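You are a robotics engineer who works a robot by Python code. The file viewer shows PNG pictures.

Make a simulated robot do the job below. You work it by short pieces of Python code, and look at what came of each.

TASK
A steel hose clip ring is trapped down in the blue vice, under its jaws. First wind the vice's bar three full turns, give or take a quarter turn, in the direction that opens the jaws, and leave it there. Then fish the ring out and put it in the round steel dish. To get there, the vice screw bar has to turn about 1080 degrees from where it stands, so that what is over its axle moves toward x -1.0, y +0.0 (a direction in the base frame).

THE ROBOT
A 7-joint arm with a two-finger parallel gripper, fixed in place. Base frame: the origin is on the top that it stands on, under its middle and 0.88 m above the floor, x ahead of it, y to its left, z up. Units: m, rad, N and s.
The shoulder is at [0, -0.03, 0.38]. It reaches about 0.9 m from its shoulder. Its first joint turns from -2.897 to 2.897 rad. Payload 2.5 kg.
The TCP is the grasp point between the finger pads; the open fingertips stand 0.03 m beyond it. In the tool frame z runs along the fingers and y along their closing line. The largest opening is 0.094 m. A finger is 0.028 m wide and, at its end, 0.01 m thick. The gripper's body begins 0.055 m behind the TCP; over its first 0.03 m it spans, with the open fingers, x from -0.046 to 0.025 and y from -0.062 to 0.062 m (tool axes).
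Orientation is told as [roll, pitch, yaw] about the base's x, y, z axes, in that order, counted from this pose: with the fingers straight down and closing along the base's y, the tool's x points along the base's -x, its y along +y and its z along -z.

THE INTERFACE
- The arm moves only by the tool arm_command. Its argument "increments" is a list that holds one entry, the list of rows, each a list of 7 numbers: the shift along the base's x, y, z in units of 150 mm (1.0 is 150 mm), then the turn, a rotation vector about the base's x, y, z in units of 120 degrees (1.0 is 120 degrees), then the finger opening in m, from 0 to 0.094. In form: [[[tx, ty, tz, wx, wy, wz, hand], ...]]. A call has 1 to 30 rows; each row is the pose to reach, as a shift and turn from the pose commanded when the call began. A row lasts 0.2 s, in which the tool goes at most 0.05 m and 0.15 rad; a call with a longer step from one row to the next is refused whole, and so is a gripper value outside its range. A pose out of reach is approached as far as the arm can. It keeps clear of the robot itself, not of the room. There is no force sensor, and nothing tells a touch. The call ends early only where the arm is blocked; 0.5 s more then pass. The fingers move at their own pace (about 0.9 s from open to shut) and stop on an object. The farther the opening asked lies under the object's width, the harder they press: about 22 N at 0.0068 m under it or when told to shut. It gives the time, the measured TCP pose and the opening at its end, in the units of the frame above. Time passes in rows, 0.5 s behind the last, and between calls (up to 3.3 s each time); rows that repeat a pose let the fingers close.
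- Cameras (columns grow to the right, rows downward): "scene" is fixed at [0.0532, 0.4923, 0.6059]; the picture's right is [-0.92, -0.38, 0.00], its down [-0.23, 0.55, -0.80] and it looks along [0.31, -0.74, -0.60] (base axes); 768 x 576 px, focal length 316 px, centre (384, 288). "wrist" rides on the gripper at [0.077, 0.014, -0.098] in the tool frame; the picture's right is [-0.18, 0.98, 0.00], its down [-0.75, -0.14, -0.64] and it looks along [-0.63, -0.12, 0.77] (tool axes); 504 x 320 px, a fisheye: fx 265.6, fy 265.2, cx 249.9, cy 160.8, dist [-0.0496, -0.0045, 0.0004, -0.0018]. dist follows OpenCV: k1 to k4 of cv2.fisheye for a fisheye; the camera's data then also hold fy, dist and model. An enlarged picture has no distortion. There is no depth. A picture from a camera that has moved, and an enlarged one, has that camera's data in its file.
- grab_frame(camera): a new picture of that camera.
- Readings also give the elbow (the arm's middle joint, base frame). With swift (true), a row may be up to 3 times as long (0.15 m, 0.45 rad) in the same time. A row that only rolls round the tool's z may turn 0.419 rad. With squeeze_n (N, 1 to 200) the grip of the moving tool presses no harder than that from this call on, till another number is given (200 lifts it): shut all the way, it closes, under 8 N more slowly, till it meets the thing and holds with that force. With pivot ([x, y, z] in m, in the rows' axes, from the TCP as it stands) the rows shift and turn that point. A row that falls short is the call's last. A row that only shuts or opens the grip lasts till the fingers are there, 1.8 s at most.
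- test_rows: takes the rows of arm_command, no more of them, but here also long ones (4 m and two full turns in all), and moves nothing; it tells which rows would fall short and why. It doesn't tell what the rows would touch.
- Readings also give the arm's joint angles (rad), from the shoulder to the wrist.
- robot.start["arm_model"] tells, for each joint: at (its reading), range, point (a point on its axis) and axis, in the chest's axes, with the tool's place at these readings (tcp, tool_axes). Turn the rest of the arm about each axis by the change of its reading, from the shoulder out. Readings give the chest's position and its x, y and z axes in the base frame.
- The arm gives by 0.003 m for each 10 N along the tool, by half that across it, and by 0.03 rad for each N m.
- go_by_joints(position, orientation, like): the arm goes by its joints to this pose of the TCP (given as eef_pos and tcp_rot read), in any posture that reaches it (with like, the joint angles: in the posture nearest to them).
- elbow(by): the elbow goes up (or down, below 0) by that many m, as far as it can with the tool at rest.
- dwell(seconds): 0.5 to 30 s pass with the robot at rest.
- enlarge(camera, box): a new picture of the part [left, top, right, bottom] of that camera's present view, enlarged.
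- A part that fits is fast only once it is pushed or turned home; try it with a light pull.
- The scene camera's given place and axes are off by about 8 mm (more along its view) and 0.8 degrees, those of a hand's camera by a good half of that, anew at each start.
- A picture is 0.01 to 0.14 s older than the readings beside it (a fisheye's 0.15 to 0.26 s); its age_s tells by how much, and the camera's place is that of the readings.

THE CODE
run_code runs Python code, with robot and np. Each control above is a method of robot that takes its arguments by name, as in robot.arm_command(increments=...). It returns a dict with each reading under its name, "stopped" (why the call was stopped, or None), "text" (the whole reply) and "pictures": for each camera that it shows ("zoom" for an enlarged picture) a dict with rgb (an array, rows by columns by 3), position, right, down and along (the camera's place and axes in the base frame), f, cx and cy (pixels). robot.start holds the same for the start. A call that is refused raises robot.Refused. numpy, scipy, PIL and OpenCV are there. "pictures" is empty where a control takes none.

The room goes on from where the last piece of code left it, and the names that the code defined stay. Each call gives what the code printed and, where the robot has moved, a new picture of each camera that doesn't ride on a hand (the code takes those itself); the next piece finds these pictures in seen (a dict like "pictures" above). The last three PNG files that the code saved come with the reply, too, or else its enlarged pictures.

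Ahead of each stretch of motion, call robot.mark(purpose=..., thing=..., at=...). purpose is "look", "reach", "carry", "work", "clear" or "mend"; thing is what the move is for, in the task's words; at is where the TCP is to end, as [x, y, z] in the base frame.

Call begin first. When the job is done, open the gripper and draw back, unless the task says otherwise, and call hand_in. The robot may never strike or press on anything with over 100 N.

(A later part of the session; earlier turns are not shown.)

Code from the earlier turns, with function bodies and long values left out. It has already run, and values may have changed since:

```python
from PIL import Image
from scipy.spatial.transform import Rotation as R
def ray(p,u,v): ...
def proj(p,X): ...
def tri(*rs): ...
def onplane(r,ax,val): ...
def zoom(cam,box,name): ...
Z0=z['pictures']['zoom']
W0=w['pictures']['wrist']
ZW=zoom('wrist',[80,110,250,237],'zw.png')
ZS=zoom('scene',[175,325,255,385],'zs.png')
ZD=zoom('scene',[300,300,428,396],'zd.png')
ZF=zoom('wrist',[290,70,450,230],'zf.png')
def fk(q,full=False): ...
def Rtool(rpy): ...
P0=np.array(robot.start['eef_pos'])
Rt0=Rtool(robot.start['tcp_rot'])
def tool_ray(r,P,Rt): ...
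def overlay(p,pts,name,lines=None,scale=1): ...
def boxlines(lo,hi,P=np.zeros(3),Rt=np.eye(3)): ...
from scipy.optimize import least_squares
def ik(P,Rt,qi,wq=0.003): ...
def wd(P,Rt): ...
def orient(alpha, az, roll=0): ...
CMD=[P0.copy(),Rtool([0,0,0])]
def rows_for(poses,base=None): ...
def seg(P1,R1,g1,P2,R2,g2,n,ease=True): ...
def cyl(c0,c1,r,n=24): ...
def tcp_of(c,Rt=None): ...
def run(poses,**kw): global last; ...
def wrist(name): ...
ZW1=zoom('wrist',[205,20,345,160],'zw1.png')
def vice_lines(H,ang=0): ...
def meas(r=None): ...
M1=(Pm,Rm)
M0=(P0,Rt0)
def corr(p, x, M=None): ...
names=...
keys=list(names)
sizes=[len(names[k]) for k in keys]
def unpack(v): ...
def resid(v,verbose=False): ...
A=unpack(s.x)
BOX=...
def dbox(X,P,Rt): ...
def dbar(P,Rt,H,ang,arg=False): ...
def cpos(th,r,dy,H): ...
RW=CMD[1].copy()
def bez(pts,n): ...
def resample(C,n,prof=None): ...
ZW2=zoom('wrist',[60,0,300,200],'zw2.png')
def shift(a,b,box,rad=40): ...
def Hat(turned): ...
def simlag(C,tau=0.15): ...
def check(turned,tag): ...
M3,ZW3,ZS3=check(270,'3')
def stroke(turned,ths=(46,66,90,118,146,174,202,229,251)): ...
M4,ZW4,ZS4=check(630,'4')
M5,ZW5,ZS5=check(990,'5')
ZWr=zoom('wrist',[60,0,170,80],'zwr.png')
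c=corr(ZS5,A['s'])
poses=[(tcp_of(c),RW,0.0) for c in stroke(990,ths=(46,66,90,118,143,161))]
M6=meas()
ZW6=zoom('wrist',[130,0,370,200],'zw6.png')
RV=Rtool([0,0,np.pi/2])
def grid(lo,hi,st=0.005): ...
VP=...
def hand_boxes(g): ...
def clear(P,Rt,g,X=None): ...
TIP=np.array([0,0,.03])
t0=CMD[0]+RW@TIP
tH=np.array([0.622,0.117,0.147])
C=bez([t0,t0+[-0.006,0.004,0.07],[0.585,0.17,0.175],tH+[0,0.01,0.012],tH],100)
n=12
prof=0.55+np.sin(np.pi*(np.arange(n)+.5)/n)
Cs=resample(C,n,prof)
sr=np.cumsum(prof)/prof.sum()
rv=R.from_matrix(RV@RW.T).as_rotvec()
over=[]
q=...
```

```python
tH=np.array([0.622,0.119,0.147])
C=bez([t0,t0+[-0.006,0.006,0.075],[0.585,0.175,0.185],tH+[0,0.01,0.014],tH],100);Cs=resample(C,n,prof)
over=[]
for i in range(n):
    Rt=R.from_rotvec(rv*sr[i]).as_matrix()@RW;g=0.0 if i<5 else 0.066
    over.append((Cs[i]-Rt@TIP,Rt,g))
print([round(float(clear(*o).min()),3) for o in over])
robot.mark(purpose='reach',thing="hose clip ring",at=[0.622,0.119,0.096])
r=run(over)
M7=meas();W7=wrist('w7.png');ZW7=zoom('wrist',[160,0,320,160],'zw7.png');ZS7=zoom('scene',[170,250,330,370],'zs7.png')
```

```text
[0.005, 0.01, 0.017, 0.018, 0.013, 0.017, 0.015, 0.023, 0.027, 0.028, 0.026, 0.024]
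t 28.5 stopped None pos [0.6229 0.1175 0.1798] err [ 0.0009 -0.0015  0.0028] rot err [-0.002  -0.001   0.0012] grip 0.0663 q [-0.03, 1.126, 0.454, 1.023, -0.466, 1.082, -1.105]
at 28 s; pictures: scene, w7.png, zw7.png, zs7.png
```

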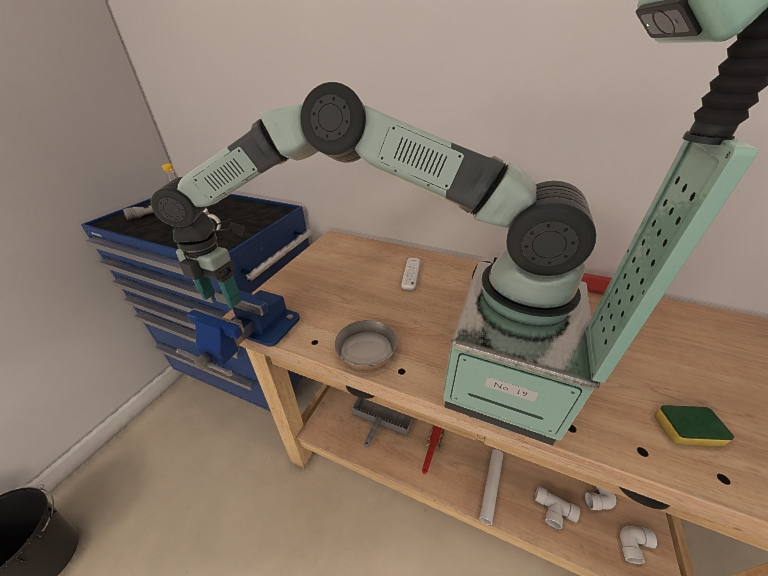

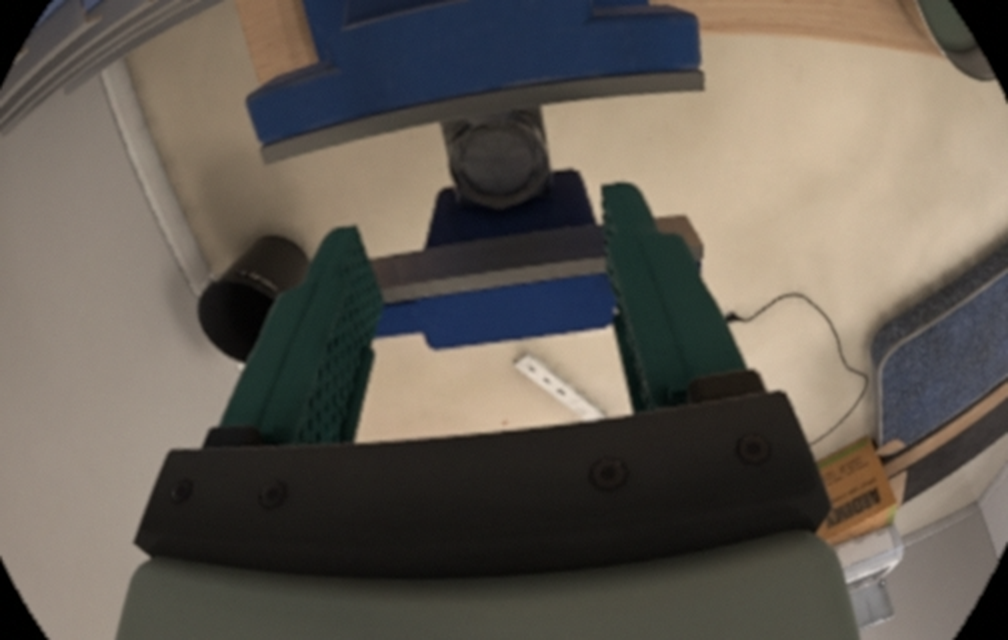

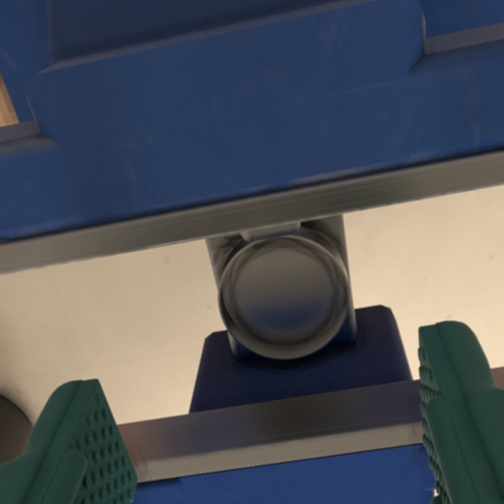

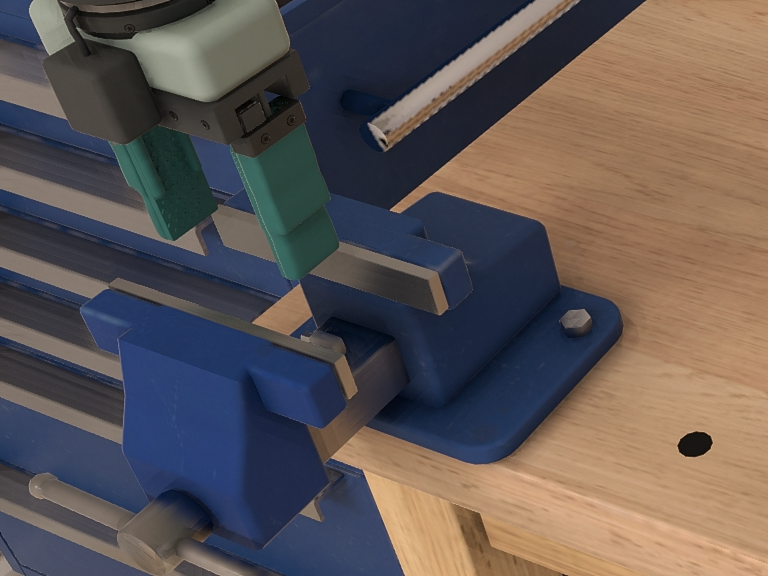

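```python
ZW7r=zoom('wrist',[208,38,292,122],'zw7r.png')
ZW7j=zoom('wrist',[112,0,372,200],'zw7j.png')
Image.fromarray(ZW7r['rgb']).resize((1008,1008),Image.LANCZOS).point(lambda v:int(255*(v/255)**0.7)).save('zw7r.png')
Image.fromarray(ZW7j['rgb']).resize((1008,1008),Image.LANCZOS).save('zw7j.png')
ZS7j=zoom('scene',[184,282,280,354],'zs7j.png')
```

```text
at 28 s; pictures: zw7r.png, zw7j.png, zs7j.png
```

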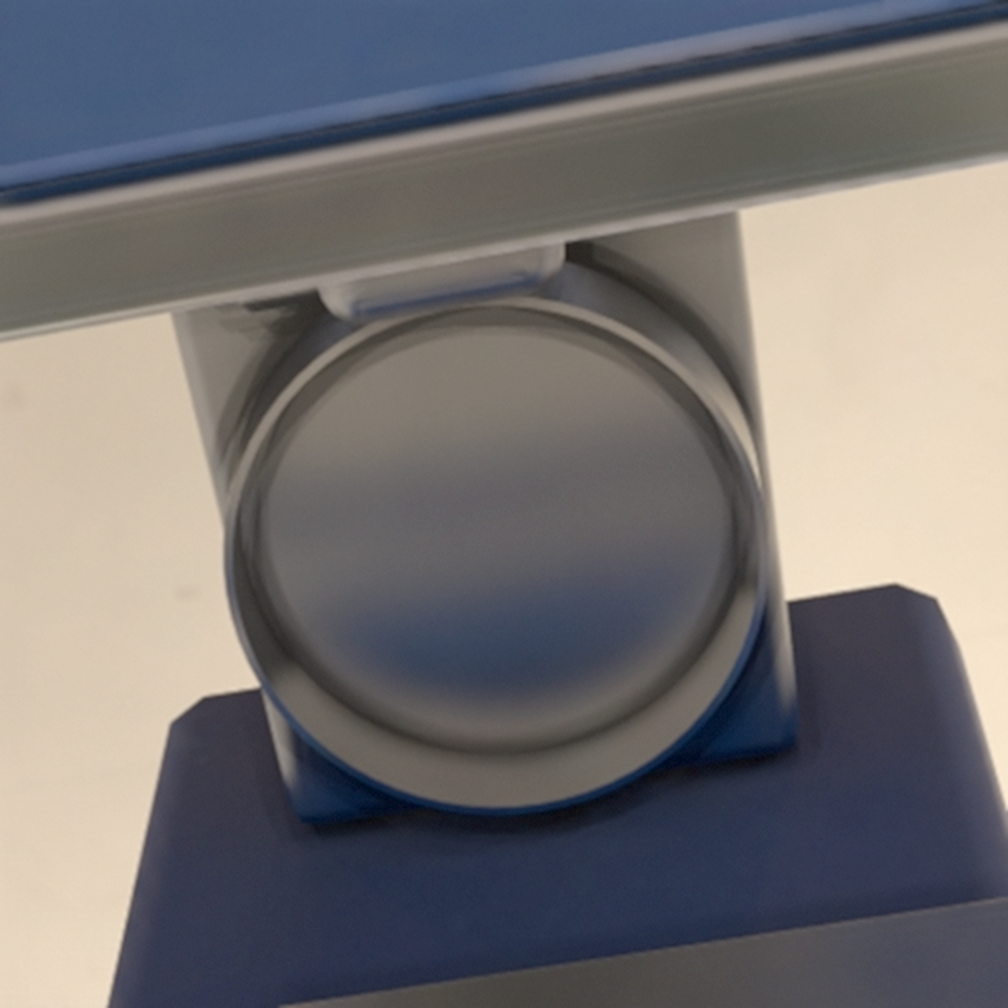

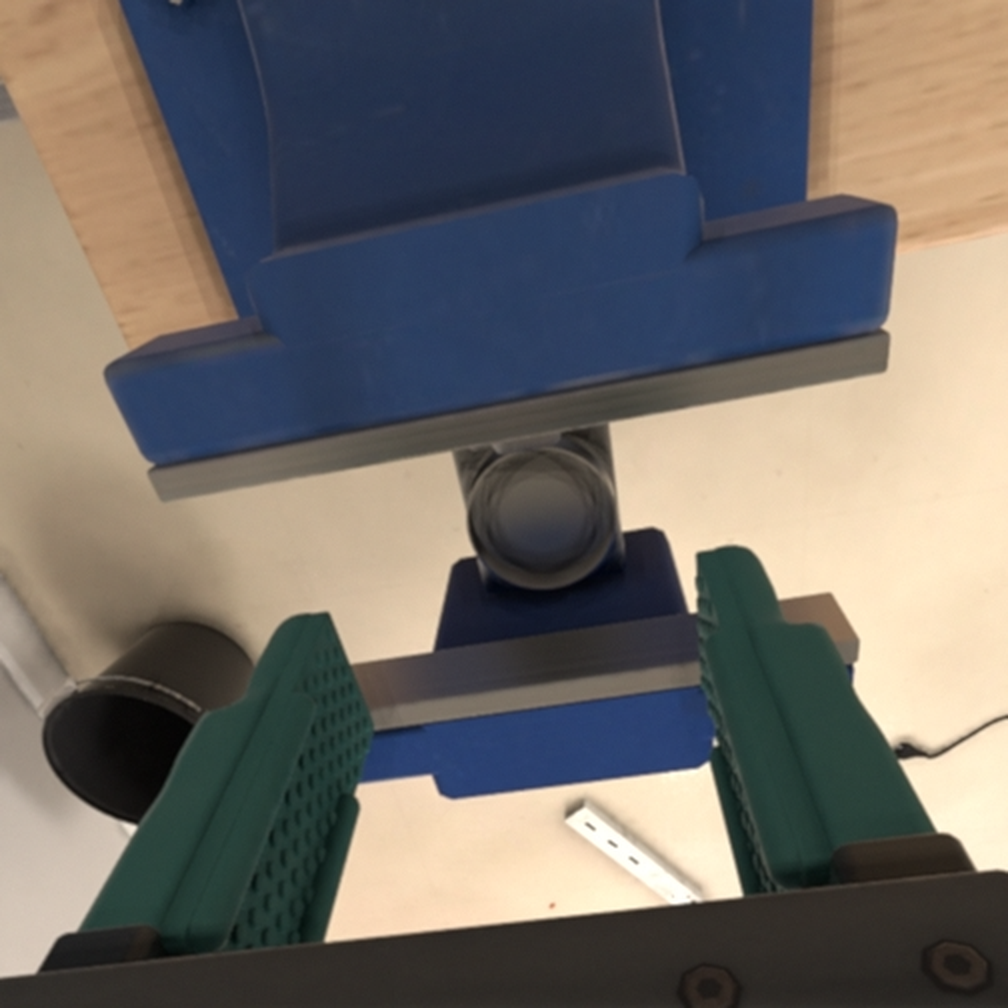

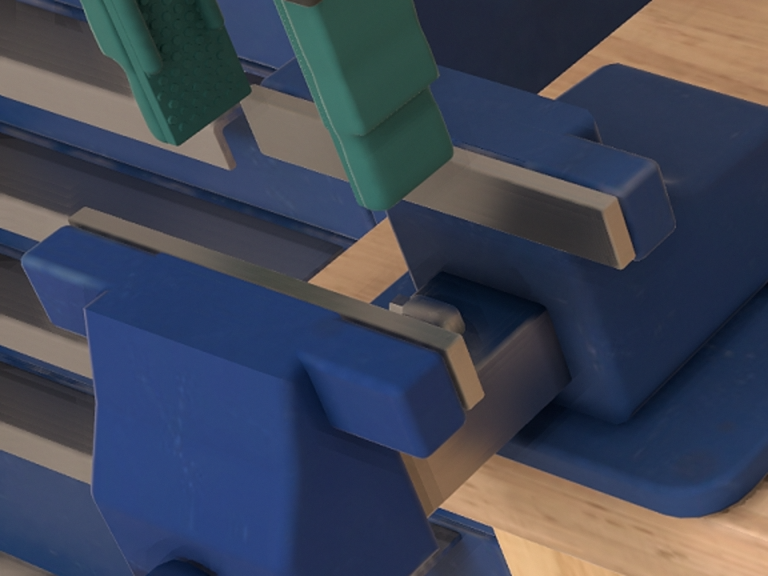

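```python
names2=dict(names);names2.update({k:A[k] for k in keys});names2.update(jw=[0.072],jz=[0.123,0.103],jy=[0.0835,0.1415],sl=[0.022,0.064],by=[0.072,0.152],ring=[0.622,0.128,0.021,0.012])
keys_old,sizes_old=keys,sizes
keys=list(names2);sizes=[len(names2[k]) for k in keys]
RINGTOP=np.array([(224,555),(500,296),(766,540),(500,815),(292,726),(690,728),(268,415),(700,385)])/2
def resid2(v,verbose=False):
    a=unpack(v);res=list(resid(v))
    def ob(p,M,X,uv,sig,tag=''):
        c=corr(p,a['w'] if M is not None else a['s'],M);e=(proj(c,X)[0]-np.array(uv));res.extend(e/sig)
        if verbose:print(tag,e.round(1))
    def obline(p,M,X1,X2,uv,sig,tag=''):
        c=corr(p,a['w'] if M is not None else a['s'],M);u=proj(c,np.array([X1,X2]));d=u[1]-u[0];d/=np.linalg.norm(d);w_=np.array(uv)-u[0];e=d[0]*w_[1]-d[1]*w_[0];res.append(e/sig)
        if verbose:print(tag,round(e,1))
    cx=a['H'][0];w=a['jw'][0];zt,zb=a['jz'];yf,ym=a['jy'];sw,sz=a['sl'];bf,bm=a['by']
    ob(ZW7j,M7,[cx+w,yf,zt],(81,250.5),1,'ff');ob(ZW7j,M7,[cx-w,yf,zt],(444,184.5),1,'fn');ob(ZW7j,M7,[cx-w,ym,zt],(429,320),1,'mn');ob(ZW7j,M7,[cx-w,ym,zb],(415.5,296.5),1,'mnb')
    for X,uv in [([cx+w,yf,zt],(238,96)),([cx-w,yf,zt],(602,212)),([cx-w,yf,zb],(619,269)),([cx+w,ym,zt],(84,207)),([cx-w,ym,zt],(463,335)),([cx-w,ym,zb],(484,396)),([cx-sw,bf,sz],(547,308)),([cx+sw,bf,sz],(442,271))]: ob(ZS7j,None,X,uv,2.5,'s')
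    ob(ZW7r,M7,[cx+sw,bm,sz],(152,413),2.5,'slf');ob(ZW7r,M7,[cx-sw,bm,sz],(399,375),2.5,'sln')
    for uv in [(178,0),(191,124)]: obline(ZW6,M6,[cx-sw,.1,sz],[cx-sw,.15,sz],uv,1.5,'w6slide')
    for uv in [(265,10),(286,138)]: obline(ZWr,M5,[cx-sw,.1,sz],[cx-sw,.15,sz],uv,3,'w5slide') if False else None
    xt=a['xt'][0];T=lambda M,x:M[0]+M[1]@np.array(x);g=0.0663/2
    ob(ZS7j,None,T(M7,[-xt,-g,.03]),(178,145),3,'f1');ob(ZS7j,None,T(M7,[xt,-g,.03]),(251,92),3,'f2')
    ob(ZW7j,M7,T(M7,[xt,-g,.03]),(164.5,306),1.5,'f3');ob(ZW7j,M7,T(M7,[xt,g,.03]),(348,275.5),1.5,'f4')
    h=a['H']+[0,0.018,0];ob(ZS7,None,h+[a['L'][0],0,0],(43,486),2,'knobfar')
    rx,ry,rr_,rh=a['ring'];c=corr(ZW7r,a['w'],M7)
    for uv in RINGTOP:
        X=onplane(ray(c,*uv),2,sz+rh);res.append((np.hypot(X[0]-rx,X[1]-ry)-rr_)/0.0004)
    c=corr(ZW6,a['w'],M6)
    for uv,hh in [((157,80),rh),((152,50),rh),((159,105),rh),((138,70),rh),((187,95),0)]:
        t=np.linspace(0,2*np.pi,720);U=proj(c,np.stack([rx+rr_*np.cos(t),ry+rr_*np.sin(t),np.full_like(t,sz+hh)],1));e=np.linalg.norm(U-uv,axis=1).min();res.append(e/1.5)
        if verbose:print('ring6',round(e,1))
    return np.array(res)
v0=np.concatenate([np.array(names2[k],float) for k in keys])
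s=least_squares(resid2,v0,x_scale=0.01);B=unpack(s.x);resid2(s.x,True)
sd=unpack(np.sqrt(np.diag(np.linalg.pinv(s.jac.T@s.jac))))
for k in keys:print(k,B[k],'+-',sd[k])
rx,ry,rr_,rh=B['ring'];sz=B['sl'][1]
L=cyl(np.array([rx,ry,sz]),np.array([rx,ry,sz+rh]),rr_,48)
overlay(corr(ZW6,B['w'],M6),None,'o.png',L,scale=2);overlay(corr(ZW7r,B['w'],M7),None,'o2.png',L,scale=2)
```

```text
ff [-0.8 -0.2]
fn [-0.8  0.4]
mn [ 0.5 -0.5]
mnb [ 0.1 -0.5]
s [-1.3  0.9]
s [-0.3 -1.1]
s [ 1.3 -0.1]
s [-0.6  0.8]
s [-2.4  0.9]
s [-1.  -1.1]
s [5.4 4.3]
s [3.7 6. ]
slf [-0.   0.3]
sln [ 0.9 -0.4]
w6slide -4.2
w6slide 0.7
f1 [-3.5 -1.1]
f2 [-1.8 -2.5]
f3 [0.1 2.6]
f4 [-3.   4.6]
knobfar [1.1 2.3]
ring6 0.8
ring6 3.0
ring6 1.6
ring6 0.6
ring6 0.8
w [-0.001   0.0039  0.0026  0.0054  0.0015 -0.0115] +- [0.0005 0.0003 0.0006 0.0018 0.002  0.0015]
s [ 0.0086 -0.0056 -0.0058  0.0035 -0.0062  0.0091] +- [0.0017 0.0016 0.0019 0.0024 0.002  0.0018]
H [0.6207 0.1972 0.0462] +- [0.0002 0.0004 0.0004]
L [0.0755] +- [0.0006]
ang [-0.0101] +- [0.0081]
face [0.0113] +- [0.0004]
hole [0.4512 0.035 ] +- [0.0008 0.0009]
bolt [ 0.5515 -0.0031  0.0233] +- [0.0055 0.0066 0.0074]
xt [0.0136] +- [0.0003]
step [0.0138 0.0132 0.0003] +- [0.0006 0.0003 0.0008]
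jaw [-0.04   -0.0166 -0.0091] +- [0.0035 0.0016 0.0033]
jw [0.0707] +- [0.0003]
jz [0.1236 0.1011] +- [0.0005 0.0006]
jy [0.0859 0.1428] +- [0.0004 0.0004]
sl [0.0217 0.0572] +- [0.0003 0.0004]
by [0.0752 0.151 ] +- [0.0008 0.0005]
ring [0.6211 0.1267 0.021  0.01  ] +- [0.0003 0.0004 0.0001 0.0005]
at 28 s; pictures: o.png, o2.png
```

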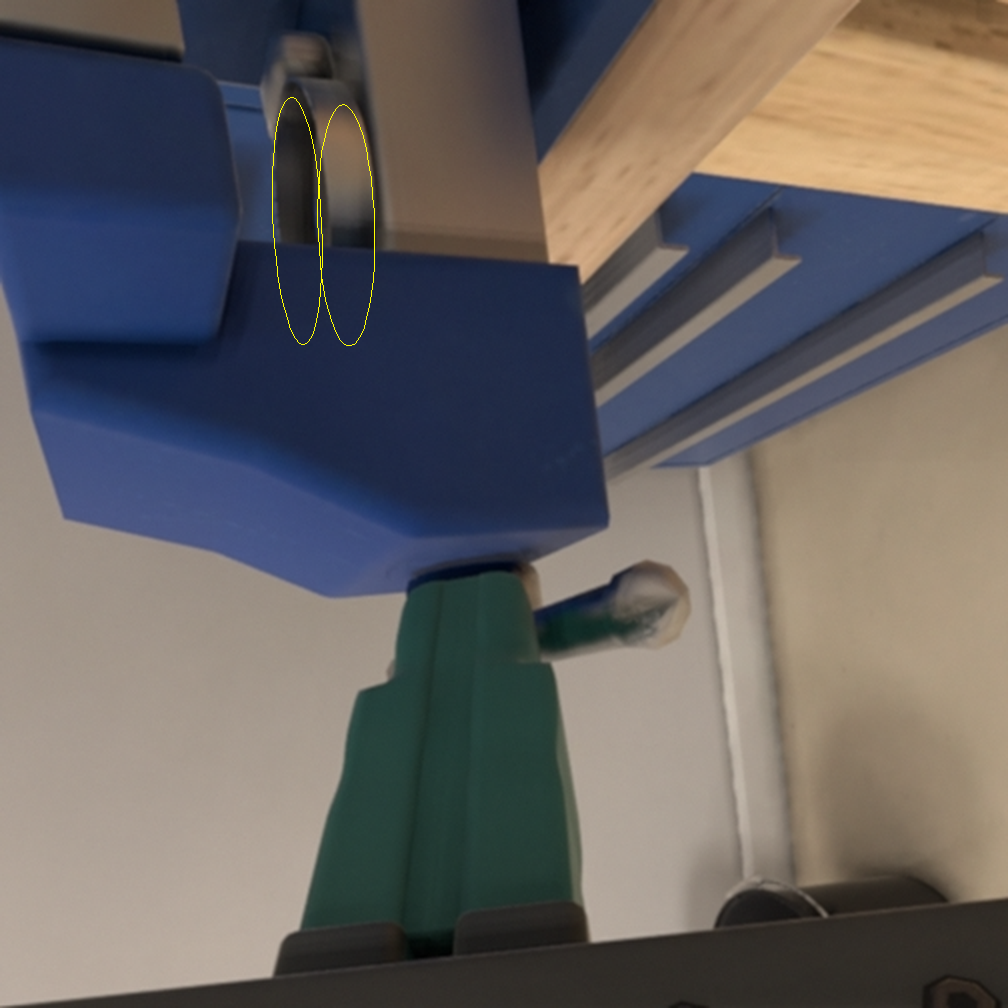

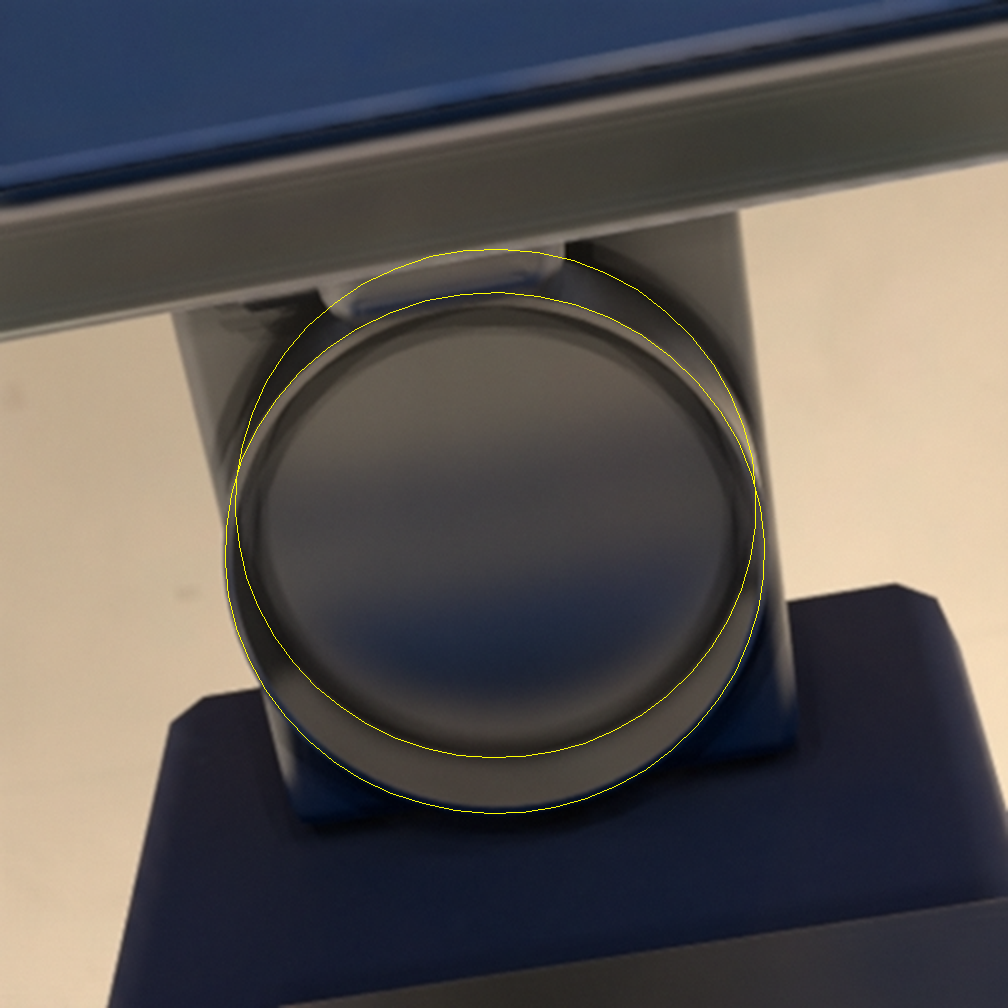

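```python
def camR(p): return np.stack([p['right'],p['down'],p['along']],1)
OFF=Rt0.T@(W0['position']-P0);RC_=Rt0.T@camR(W0);print(OFF)
def Mof(p):
    Rt=camR(p)@RC_.T;u,_,vt=np.linalg.svd(Rt);Rt=u@vt;return p['position']-Rt@OFF,Rt
for nm,p,M in [('1',ZW1,M1),('6',ZW6,M6),('7',ZW7j,M7),('5',ZWr,M5)]: print(nm,Mof(p)[0]-M[0],p['position'])
M1=Mof(ZW1);M6=Mof(ZW6);M7=Mof(ZW7j);M5=Mof(ZWr)
s=least_squares(resid2,s.x,x_scale=0.01);B=unpack(s.x);resid2(s.x,True)
for k in ['w','s','H','jz','jy','sl','by','ring']:print(k,B[k])
c=corr(ZWr,B['w'],M5)
for uv in [(197,0),(230,133),(257,0),(263,0),(285,138),(290,143),(458,0),(492,170)]: print(uv,onplane(ray(c,*uv),0,0.599))
c=corr(ZW6,B['w'],M6)
for uv in [(178,0),(191,124),(260,0),(274,128)]: print('6',uv,onplane(ray(c,*uv),0,0.599))
c=corr(ZS7j,B['s'])
for uv in [(547,308),(480,362),(570,378),(430,515)]: print('s',uv,onplane(ray(c,*uv),0,0.599))
im=Image.fromarray(ZWr['rgb']).crop((120,0,372,190)).resize((1008,760),Image.LANCZOS);im.save('o.png')
im=Image.fromarray(ZW6['rgb']).crop((110,0,290,140)).resize((1080,840),Image.LANCZOS);im.save('o2.png')
```

```text
[ 0.0753  0.0137 -0.0983]
1 [-0.     -0.0011 -0.0007] [0.4155 0.234  0.174 ]
6 [-0.0008  0.      0.0006] [0.4422 0.225  0.1197]
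7 [-0.0013 -0.0024 -0.0005] [0.6078 0.0399 0.2777]
5 [-0.0019 -0.0015  0.0008] [0.4752 0.2233 0.0561]
ff [-0.7 -0.3]
fn [-0.9  0.1]
mn [ 0.6 -0.5]
mnb [ 0.1 -0.8]
s [-2.8  1.5]
s [-1.1 -1.7]
s [ 0.7 -0.4]
s [-1.7  1.7]
s [-2.6  0.4]
s [-1.1 -1.2]
s [5.1 3.6]
s [3.2 5.7]
slf [1.2 0.1]
sln [ 2.  -0.7]
w6slide -4.1
w6slide 0.8
f1 [ 2.2 -2.1]
f2 [ 3.1 -3.2]
f3 [ 1.1 -1.2]
f4 [-0.9  0.3]
knobfar [1.2 3.2]
ring6 0.7
ring6 3.2
ring6 1.6
ring6 0.4
ring6 0.8
w [ 0.      0.0048  0.0031  0.0078  0.0003 -0.01  ]
s [ 0.0094 -0.0046 -0.0058  0.0038 -0.0061  0.0053]
H [0.6203 0.1962 0.0461]
jz [0.1234 0.1008]
jy [0.0849 0.1418]
sl [0.0217 0.0569]
by [0.074  0.1502]
ring [0.6209 0.1259 0.021  0.01  ]
(197, 0) [0.599  0.117  0.0689]
(230, 133) [0.599  0.1369 0.068 ]
(257, 0) [0.599  0.115  0.0605]
(263, 0) [0.599  0.1148 0.0596]
(285, 138) [0.599  0.1365 0.0602]
(290, 143) [0.599  0.1372 0.0596]
(458, 0) [0.599  0.1074 0.0277]
(492, 170) [0.599  0.137  0.0266]
6 (178, 0) [0.599  0.0968 0.0552]
6 (191, 124) [0.599  0.1399 0.0571]
6 (260, 0) [0.599  0.0908 0.0212]
6 (274, 128) [0.599  0.1389 0.0222]
s (547, 308) [0.599  0.0751 0.0593]
s (480, 362) [0.599  0.1038 0.0615]
s (570, 378) [0.599  0.0756 0.0292]
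s (430, 515) [0.599  0.1381 0.0279]
at 28 s; pictures: o.png, o2.png
```

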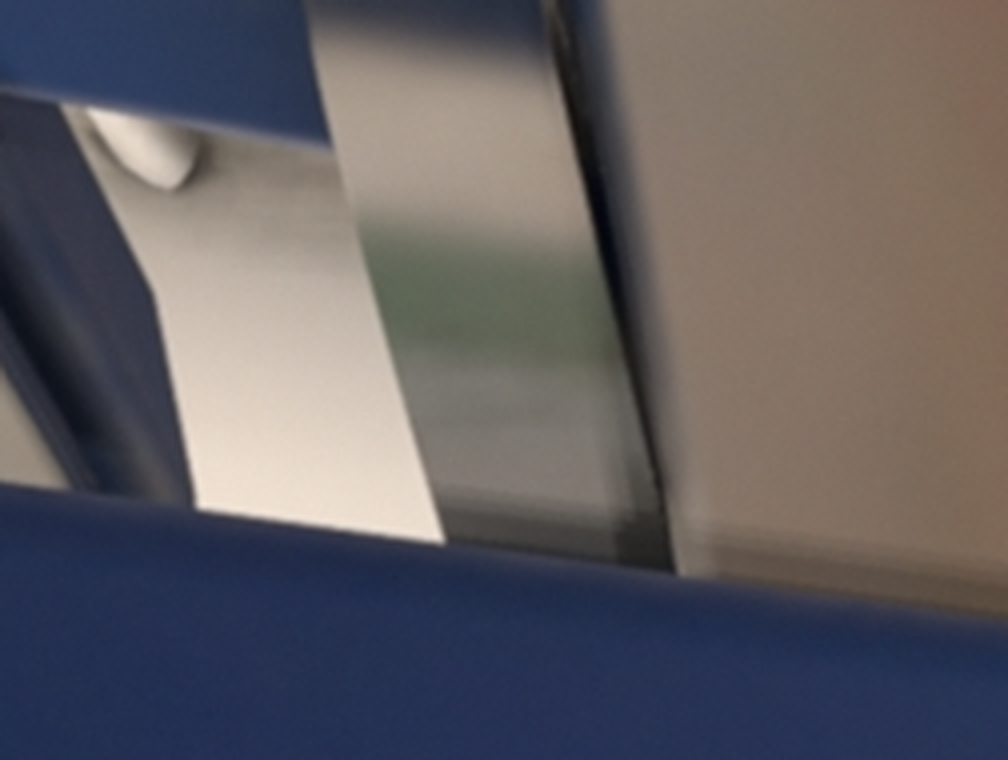

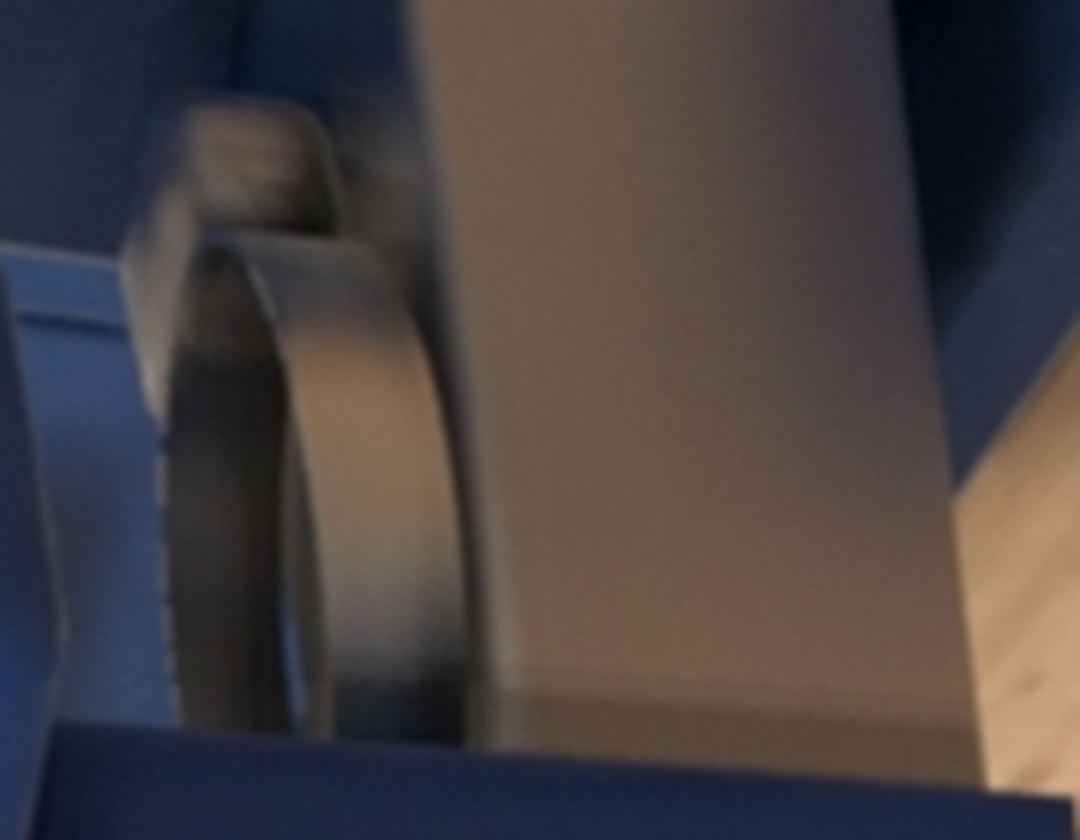

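```python
for nm,p,uv in [('ZW5',ZW5,(138,88)),('ZWr',ZWr,(230,133))]:
    print(nm,p['position'],p['along'],p['f'],p['cx'],p['cy'],ray(p,*uv)[1])
for nm,p in [('2',ZW2),('3',ZW3),('4',ZW4),('5',ZW5),('6',ZW6)]:
    print(nm,Mof(p)[0],R.from_matrix(Mof(p)[1]@RW.T).as_rotvec())
Image.fromarray(ZW5['rgb']).resize((1512,1512),Image.LANCZOS).crop((0,0,1200,1260)).save('o.png')
Image.fromarray(ZW6['rgb']).resize((1512,1512),Image.LANCZOS).crop((0,0,1200,1100)).save('o2.png')
```

```text
ZW5 [0.4752 0.2233 0.0561] [ 0.9161  0.0944 -0.3897] 362.4 422.2 396.6 [ 0.8185 -0.5638  0.1101]
ZWr [0.4752 0.2233 0.0561] [ 0.9161  0.0944 -0.3897] 599.2 698.1 646.3 [ 0.8171 -0.5663  0.1076]
2 [0.5889 0.215  0.005 ] [-0.0008 -0.0018  0.0059]
3 [0.5895 0.217  0.0041] [-0.001  -0.0027  0.0026]
4 [0.588  0.2263 0.0031] [-0.0026 -0.0033 -0.0004]
5 [0.5892 0.2308 0.0064] [-0.0011 -0.0021  0.0011]
6 [0.5562 0.2329 0.0701] [-0.0013 -0.0027  0.0048]
at 28 s; pictures: o.png, o2.png
```

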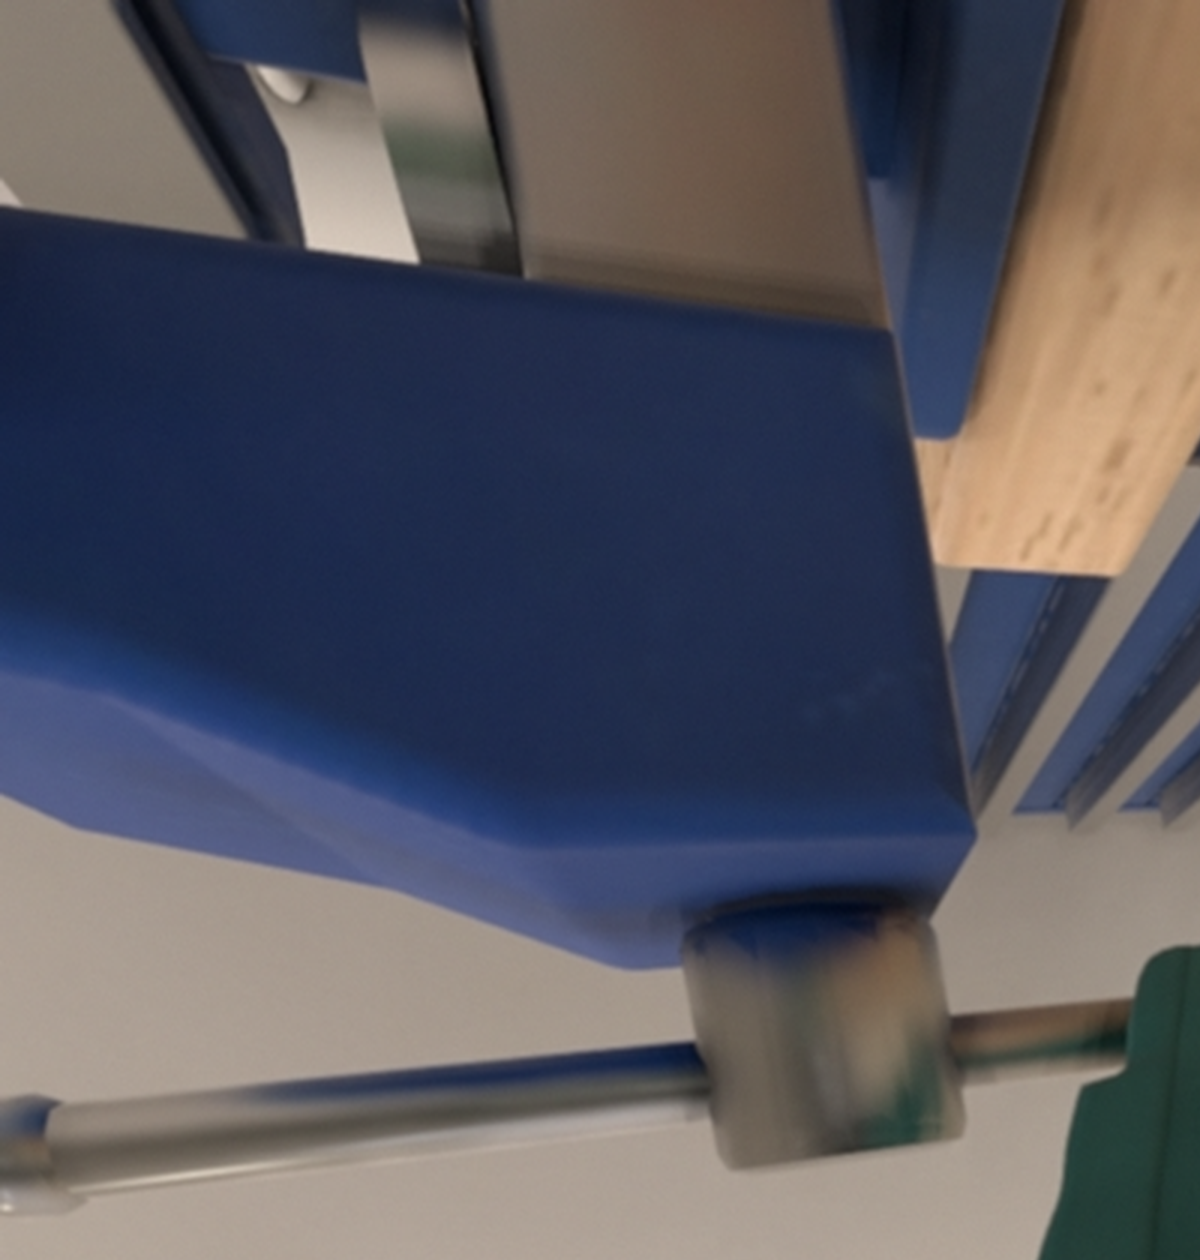

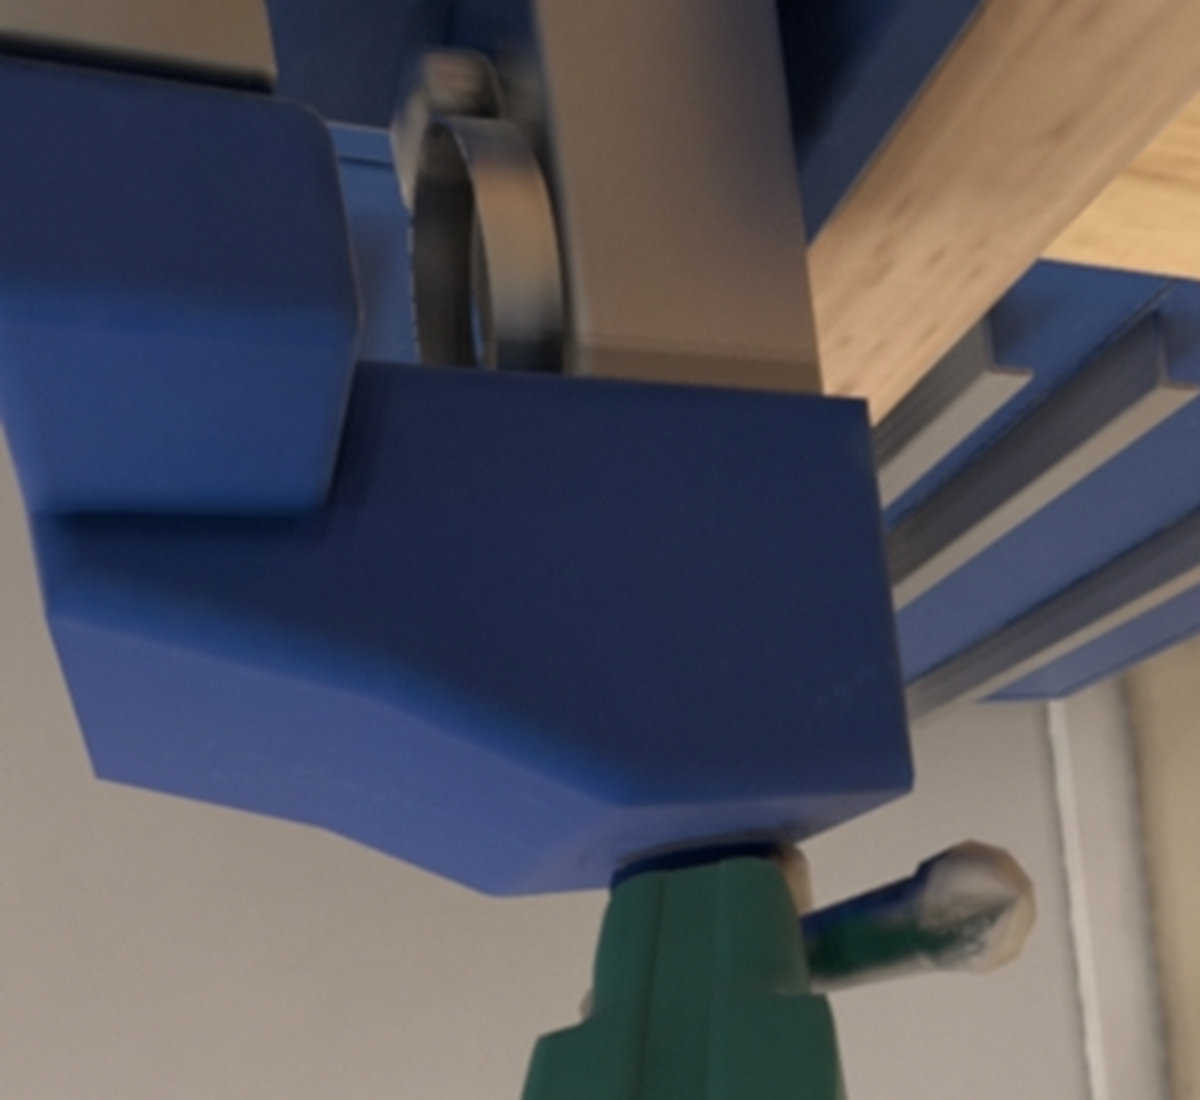

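```python
names3={k:B[k] for k in keys};names3.update(J1=[0.585,0.196,0.028],J2=[0.582,0.15,0.028],J3=[0.655,0.197,0.065],n0=np.zeros(6),n1=np.zeros(6),n5=np.zeros(6),n6=np.zeros(6),n7=np.zeros(6),sb=[0.028])
keys=list(names3);sizes=[len(names3[k]) for k in keys]
def resid3(v,verbose=False):
    a=unpack(v);res=[]
    NZ={id(M0):'n0',id(M1):'n1',id(M5):'n5',id(M6):'n6',id(M7):'n7'}
    def cam(p,M,noise=True):
        if M is None:return corr(p,a['s'])
        return corr(p,a['w']+(a[NZ[id(M)]] if noise else 0),M)
    def ob(p,M,X,uv,sig,tag='',noise=True):
        e=(proj(cam(p,M,noise),X)[0]-np.array(uv));res.extend(e/sig)
        if verbose and np.abs(e/sig).max()>1.2:print(tag,uv,e.round(1))
    def obline(p,M,X1,X2,uv,sig,tag=''):
        u=proj(cam(p,M),np.array([X1,X2]));d=u[1]-u[0];d/=np.linalg.norm(d);w_=np.array(uv)-u[0];e=d[0]*w_[1]-d[1]*w_[0];res.append(e/sig)
        if verbose:print(tag,round(e,1))
    H=a['H'];u=np.array([np.cos(a['ang'][0]),0,np.sin(a['ang'][0])])*a['L'][0];F=H+[0,a['face'][0],0];Y=np.array([0,1.,0])
    ob(ZS,None,H-u,(577,395),2,'sn');ob(ZS,None,H+u,(106,208),2,'sf');ob(ZS,None,F,(295,332),2,'sface')
    ob(ZW,M0,H-u,(368,162),1,'wn');ob(ZW,M0,H+u,(425,309),1.5,'wf');ob(ZW,M0,F,(414,243),2,'wface')
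    ob(ZW1,M1,H-u,(415,211),2,'w1n');ob(ZW1,M1,F,(241,330),1.5,'w1face');ob(ZW5,M5,F+0.0165*Y,(848/3,1152/3),1,'w5face')
    for J,lst in [(a['J1'],[(ZW5,M5,.0015,(975/3,838/3),2),(ZW6,M6,0,(912/3,788/3),2),(ZW1,M1,.018,(340,188),3),(ZS,None,.018,(530,324),5)]),
                  (a['J2'],[(ZW5,M5,.0015,(892/3,333/3),2),(ZW6,M6,0,(867/3,400/3),2),(ZS,None,.018,(664,194),4),(ZW7r,M7,0,(469,298),4)]),
                  (a['J3'],[(ZW5,M5,.0015,(625/3,968/3),3),(ZW6,M6,0,(490/3,895/3),2),(ZW1,M1,.018,(113,263),3),(ZS,None,.018,(259,128),5)])]:
        for p,M,dy,uv,sg in lst: ob(p,M,J-dy*Y,uv,sg,'J')
    h=np.r_[a['hole'],0];ob(ZD,None,h,(89,255),1.5,'sh');ob(ZW,M0,h,(101,41),1,'wh')
    ob(Z0,None,a['bolt'],(576,271),2,'sb');ob(ZW,M0,a['bolt'],(117,188),1.5,'wb')
    xt=a['xt'][0];T=lambda M,x:M[0]+M[1]@np.array(x);g=0.0663/2
    for p,M,X,uv,sg in [(ZW1,M1,[xt,0,.03],(119,324),2),(ZF,M0,[xt,.047,.03],(83,128),2),(ZW,M0,[xt,-.047,.03],(270,102),2),(ZW,M0,[-xt,-.047,.03],(312,195),3),(ZW7j,M7,[xt,-g,.03],(164.5,306),1.5),(ZW7j,M7,[xt,g,.03],(348,275.5),1.5)]: ob(p,M,T(M,X),uv,sg,'tip',False)
    s=a['step']
    for p,M,X,uv in [(ZW1,M1,s,(203,404)),(ZW1,M1,s*[1,-1,1],(22,431)),(ZF,M0,s+[0,.047,0],(190,181)),(ZW,M0,s*[1,-1,1]-[0,.047,0],(161,186))]: ob(p,M,T(M,X),uv,2.5,'step',False)
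    ob(Z0,None,T(M0,[xt,-.047,.03]),(352,371),4,'sfL');ob(Z0,None,T(M0,[-xt,-.047,.03]),(283,347),4,'sfL2')
    ob(ZS7j,None,T(M7,[-xt,-g,.03]),(178,145),3,'f1');ob(ZS7j,None,T(M7,[xt,-g,.03]),(251,92),3,'f2')
    cx=H[0];w=a['jw'][0];zt,zb=a['jz'];yf,ym=a['jy'];sw,sz=a['sl'];bf,bm=a['by'];sb=a['sb'][0]
    ob(ZW7j,M7,[cx+w,yf,zt],(81,250.5),1,'ff');ob(ZW7j,M7,[cx-w,yf,zt],(444,184.5),1,'fn');ob(ZW7j,M7,[cx-w,ym,zt],(429,320),1,'mn');ob(ZW7j,M7,[cx-w,ym,zb],(415.5,296.5),1,'mnb')
    obline(ZW6,M6,[cx-w,ym-.01,zb],[cx-w,ym+.01,zb],(272/3,40/3),2,'w6plate')
    for X,uv in [([cx+w,yf,zt],(238,96)),([cx-w,yf,zt],(602,212)),([cx-w,yf,zb],(619,269)),([cx+w,ym,zt],(84,207)),([cx-w,ym,zt],(463,335)),([cx-w,ym,zb],(484,396)),([cx-sw,bf,sz],(547,308)),([cx+sw,bf,sz],(442,271)),([cx-sw,bf,sb],(570,378))]: ob(ZS7j,None,X,uv,2.5,'s')
    ob(ZW7r,M7,[cx+sw,bm,sz],(152,413),2.5,'slf');ob(ZW7r,M7,[cx-sw,bm,sz],(399,375),2.5,'sln')
    for uv in [(177,0),(190,124)]: obline(ZW6,M6,[cx-sw,.1,sz],[cx-sw,.15,sz],uv,2,'w6slide')
    for uv in [(259,0),(273,128)]: obline(ZW6,M6,[cx-sw,.1,sb],[cx-sw,.15,sb],uv,2,'w6slideb')
    for uv in [(259,10),(288,140)]: obline(ZWr,M5,[cx-sw,.1,sz],[cx-sw,.15,sz],uv,2,'w5slide')
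    for uv in [(458,0),(492,170)]: obline(ZWr,M5,[cx-sw,.1,sb],[cx-sw,.15,sb],uv,3,'w5slideb')
    rx,ry,rr_,rh=a['ring'];c=cam(ZW7r,M7)
    for uv in RINGTOP:
        X=onplane(ray(c,*uv),2,sz+rh);res.append((np.hypot(X[0]-rx,X[1]-ry)-rr_)/0.0004)
    res.append((rh-0.009)/0.0005)
    res.extend(a['w'][:3]/0.003);res.extend(a['w'][3:]/0.005);res.extend(a['s'][:3]/0.006);res.extend(a['s'][3:]/0.009)
    for k in NZ.values(): res.extend(a[k][:3]/0.0007);res.extend(a[k][3:]/0.002)
    res.append((xt-0.0135)/0.001);res.append(a['ang'][0]/0.2);res.extend((a['jaw']-B['jaw'])/1)
    return np.array(res)
v0=np.concatenate([np.array(names3[k],float) for k in keys])
s=least_squares(resid3,v0,x_scale=0.01);C3=unpack(s.x);resid3(s.x,True);print('cost',s.cost,len(s.fun))
sd=unpack(np.sqrt(np.diag(np.linalg.pinv(s.jac.T@s.jac))))
for k in keys:print(k,C3[k],'+-',sd[k])
```

```text
J (340, 188) [ 4.1 -1. ]
J (530, 324) [-7.5  3.8]
J (259, 128) [-2.6  6.4]
w6plate -1.8
s (547, 308) [-1.5 -3.4]
w6slide -1.9
w6slide 2.9
w6slideb -2.6
w6slideb -0.4
w5slide 2.3
w5slide -1.5
w5slideb 3.5
w5slideb -2.5
cost 42.089749926742094 173
w [-0.0002  0.0046  0.0028  0.0057  0.0036 -0.0089] +- [0.0006 0.0004 0.0006 0.0025 0.0029 0.0021]
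s [ 0.0077 -0.0014 -0.0034  0.0009 -0.0036  0.0047] +- [0.002  0.0021 0.0023 0.0028 0.0025 0.0022]
H [0.6203 0.1956 0.044 ] +- [0.0006 0.0005 0.0006]
L [0.075] +- [0.0007]
ang [0.0017] +- [0.0091]
face [0.0112] +- [0.0004]
hole [0.4487 0.0339] +- [0.0009 0.001 ]
bolt [ 0.5501 -0.0058  0.0219] +- [0.0056 0.0068 0.0076]
xt [0.0137] +- [0.0003]
step [0.0142 0.0133 0.0002] +- [0.0006 0.0003 0.0009]
jaw [-0.0403 -0.0163 -0.0088] +- [1. 1. 1.]
jw [0.0707] +- [0.0003]
jz [0.1226 0.099 ] +- [0.0006 0.0006]
jy [0.0836 0.1409] +- [0.0005 0.0006]
sl [0.0213 0.0597] +- [0.0003 0.0006]
by [0.0738 0.1467] +- [0.0008 0.0007]
ring [0.6207 0.1233 0.0207 0.009 ] +- [0.0006 0.0007 0.0002 0.0005]
J1 [0.5856 0.1952 0.0289] +- [0.0016 0.0007 0.001 ]
J2 [0.5842 0.1489 0.029 ] +- [0.0008 0.0007 0.0007]
J3 [0.6551 0.1945 0.0676] +- [0.0019 0.0008 0.0009]
n0 [ 0.     -0.0002 -0.0003  0.0015 -0.0002  0.0006] +- [0.0007 0.0006 0.0007 0.0018 0.0017 0.0018]
n1 [ 0.0001  0.0014 -0.0003 -0.0024  0.0005 -0.0005] +- [0.0005 0.0005 0.0007 0.0018 0.0018 0.0019]
n5 [-0.0002  0.0005 -0.0004 -0.0007 -0.001   0.0003] +- [0.0005 0.0005 0.0006 0.0019 0.0019 0.0019]
n6 [ 0.0001 -0.0026 -0.0002  0.0038  0.0002  0.0002] +- [0.0005 0.0005 0.0006 0.0018 0.0019 0.0019]
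n7 [ 0.0009 -0.0002  0.0004  0.0004  0.0016 -0.0007] +- [0.0006 0.0006 0.0006 0.0018 0.0018 0.0018]
sb [0.0264] +- [0.0007]
at 28 s; pictures: none, as the robot has not moved
```

```python
PG=np.array([0.6207,0.1195,0.0918])
down=seg(CMD[0],RV,0.058,PG,RV,0.058,7)
down=[(CMD[0]+(PG-CMD[0])*s_,RV,0.058) for s_ in (0.12,0.33,0.57,0.78,0.92,1.0)]
robot.mark(purpose='reach',thing="hose clip ring",at=[float(x) for x in PG])
r=run(down)
W8=wrist('w8.png');ZW8=zoom('wrist',[160,30,330,200],'zw8.png');M8=Mof(ZW8);print(M8[0],R.from_matrix(M8[1]@RV.T).as_rotvec())
ZS8=zoom('scene',[208,296,272,344],'zs8.png')
rx,ry,rr_,rh=C3['ring'];sz=C3['sl'][1]
L=cyl(np.array([rx,ry,sz]),np.array([rx,ry,sz+rh]),rr_,48)+boxlines([-.014,.029,0],[.014,.039,.03],*M8)+boxlines([-.014,-.039,0],[.014,-.029,.03],*M8)
overlay(corr(ZW8,C3['w'],M8),None,'o.png',L,scale=2);overlay(corr(ZS8,C3['s']),None,'o2.png',L)
Image.fromarray(ZS8['rgb']).save('zs8.png')
```

```text
t 30.0 stopped None pos [0.6221 0.1177 0.0924] err [ 0.0014 -0.0018  0.0006] rot err [0.003  0.     0.0012] grip 0.0581 q [-0.051, 1.276, 0.419, 0.981, -0.489, 0.97, -1.101]
[0.6212 0.1169 0.0927] [0.0026 0.0009 0.0034]
at 30 s; pictures: scene, o.png, o2.png, zs8.png
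```

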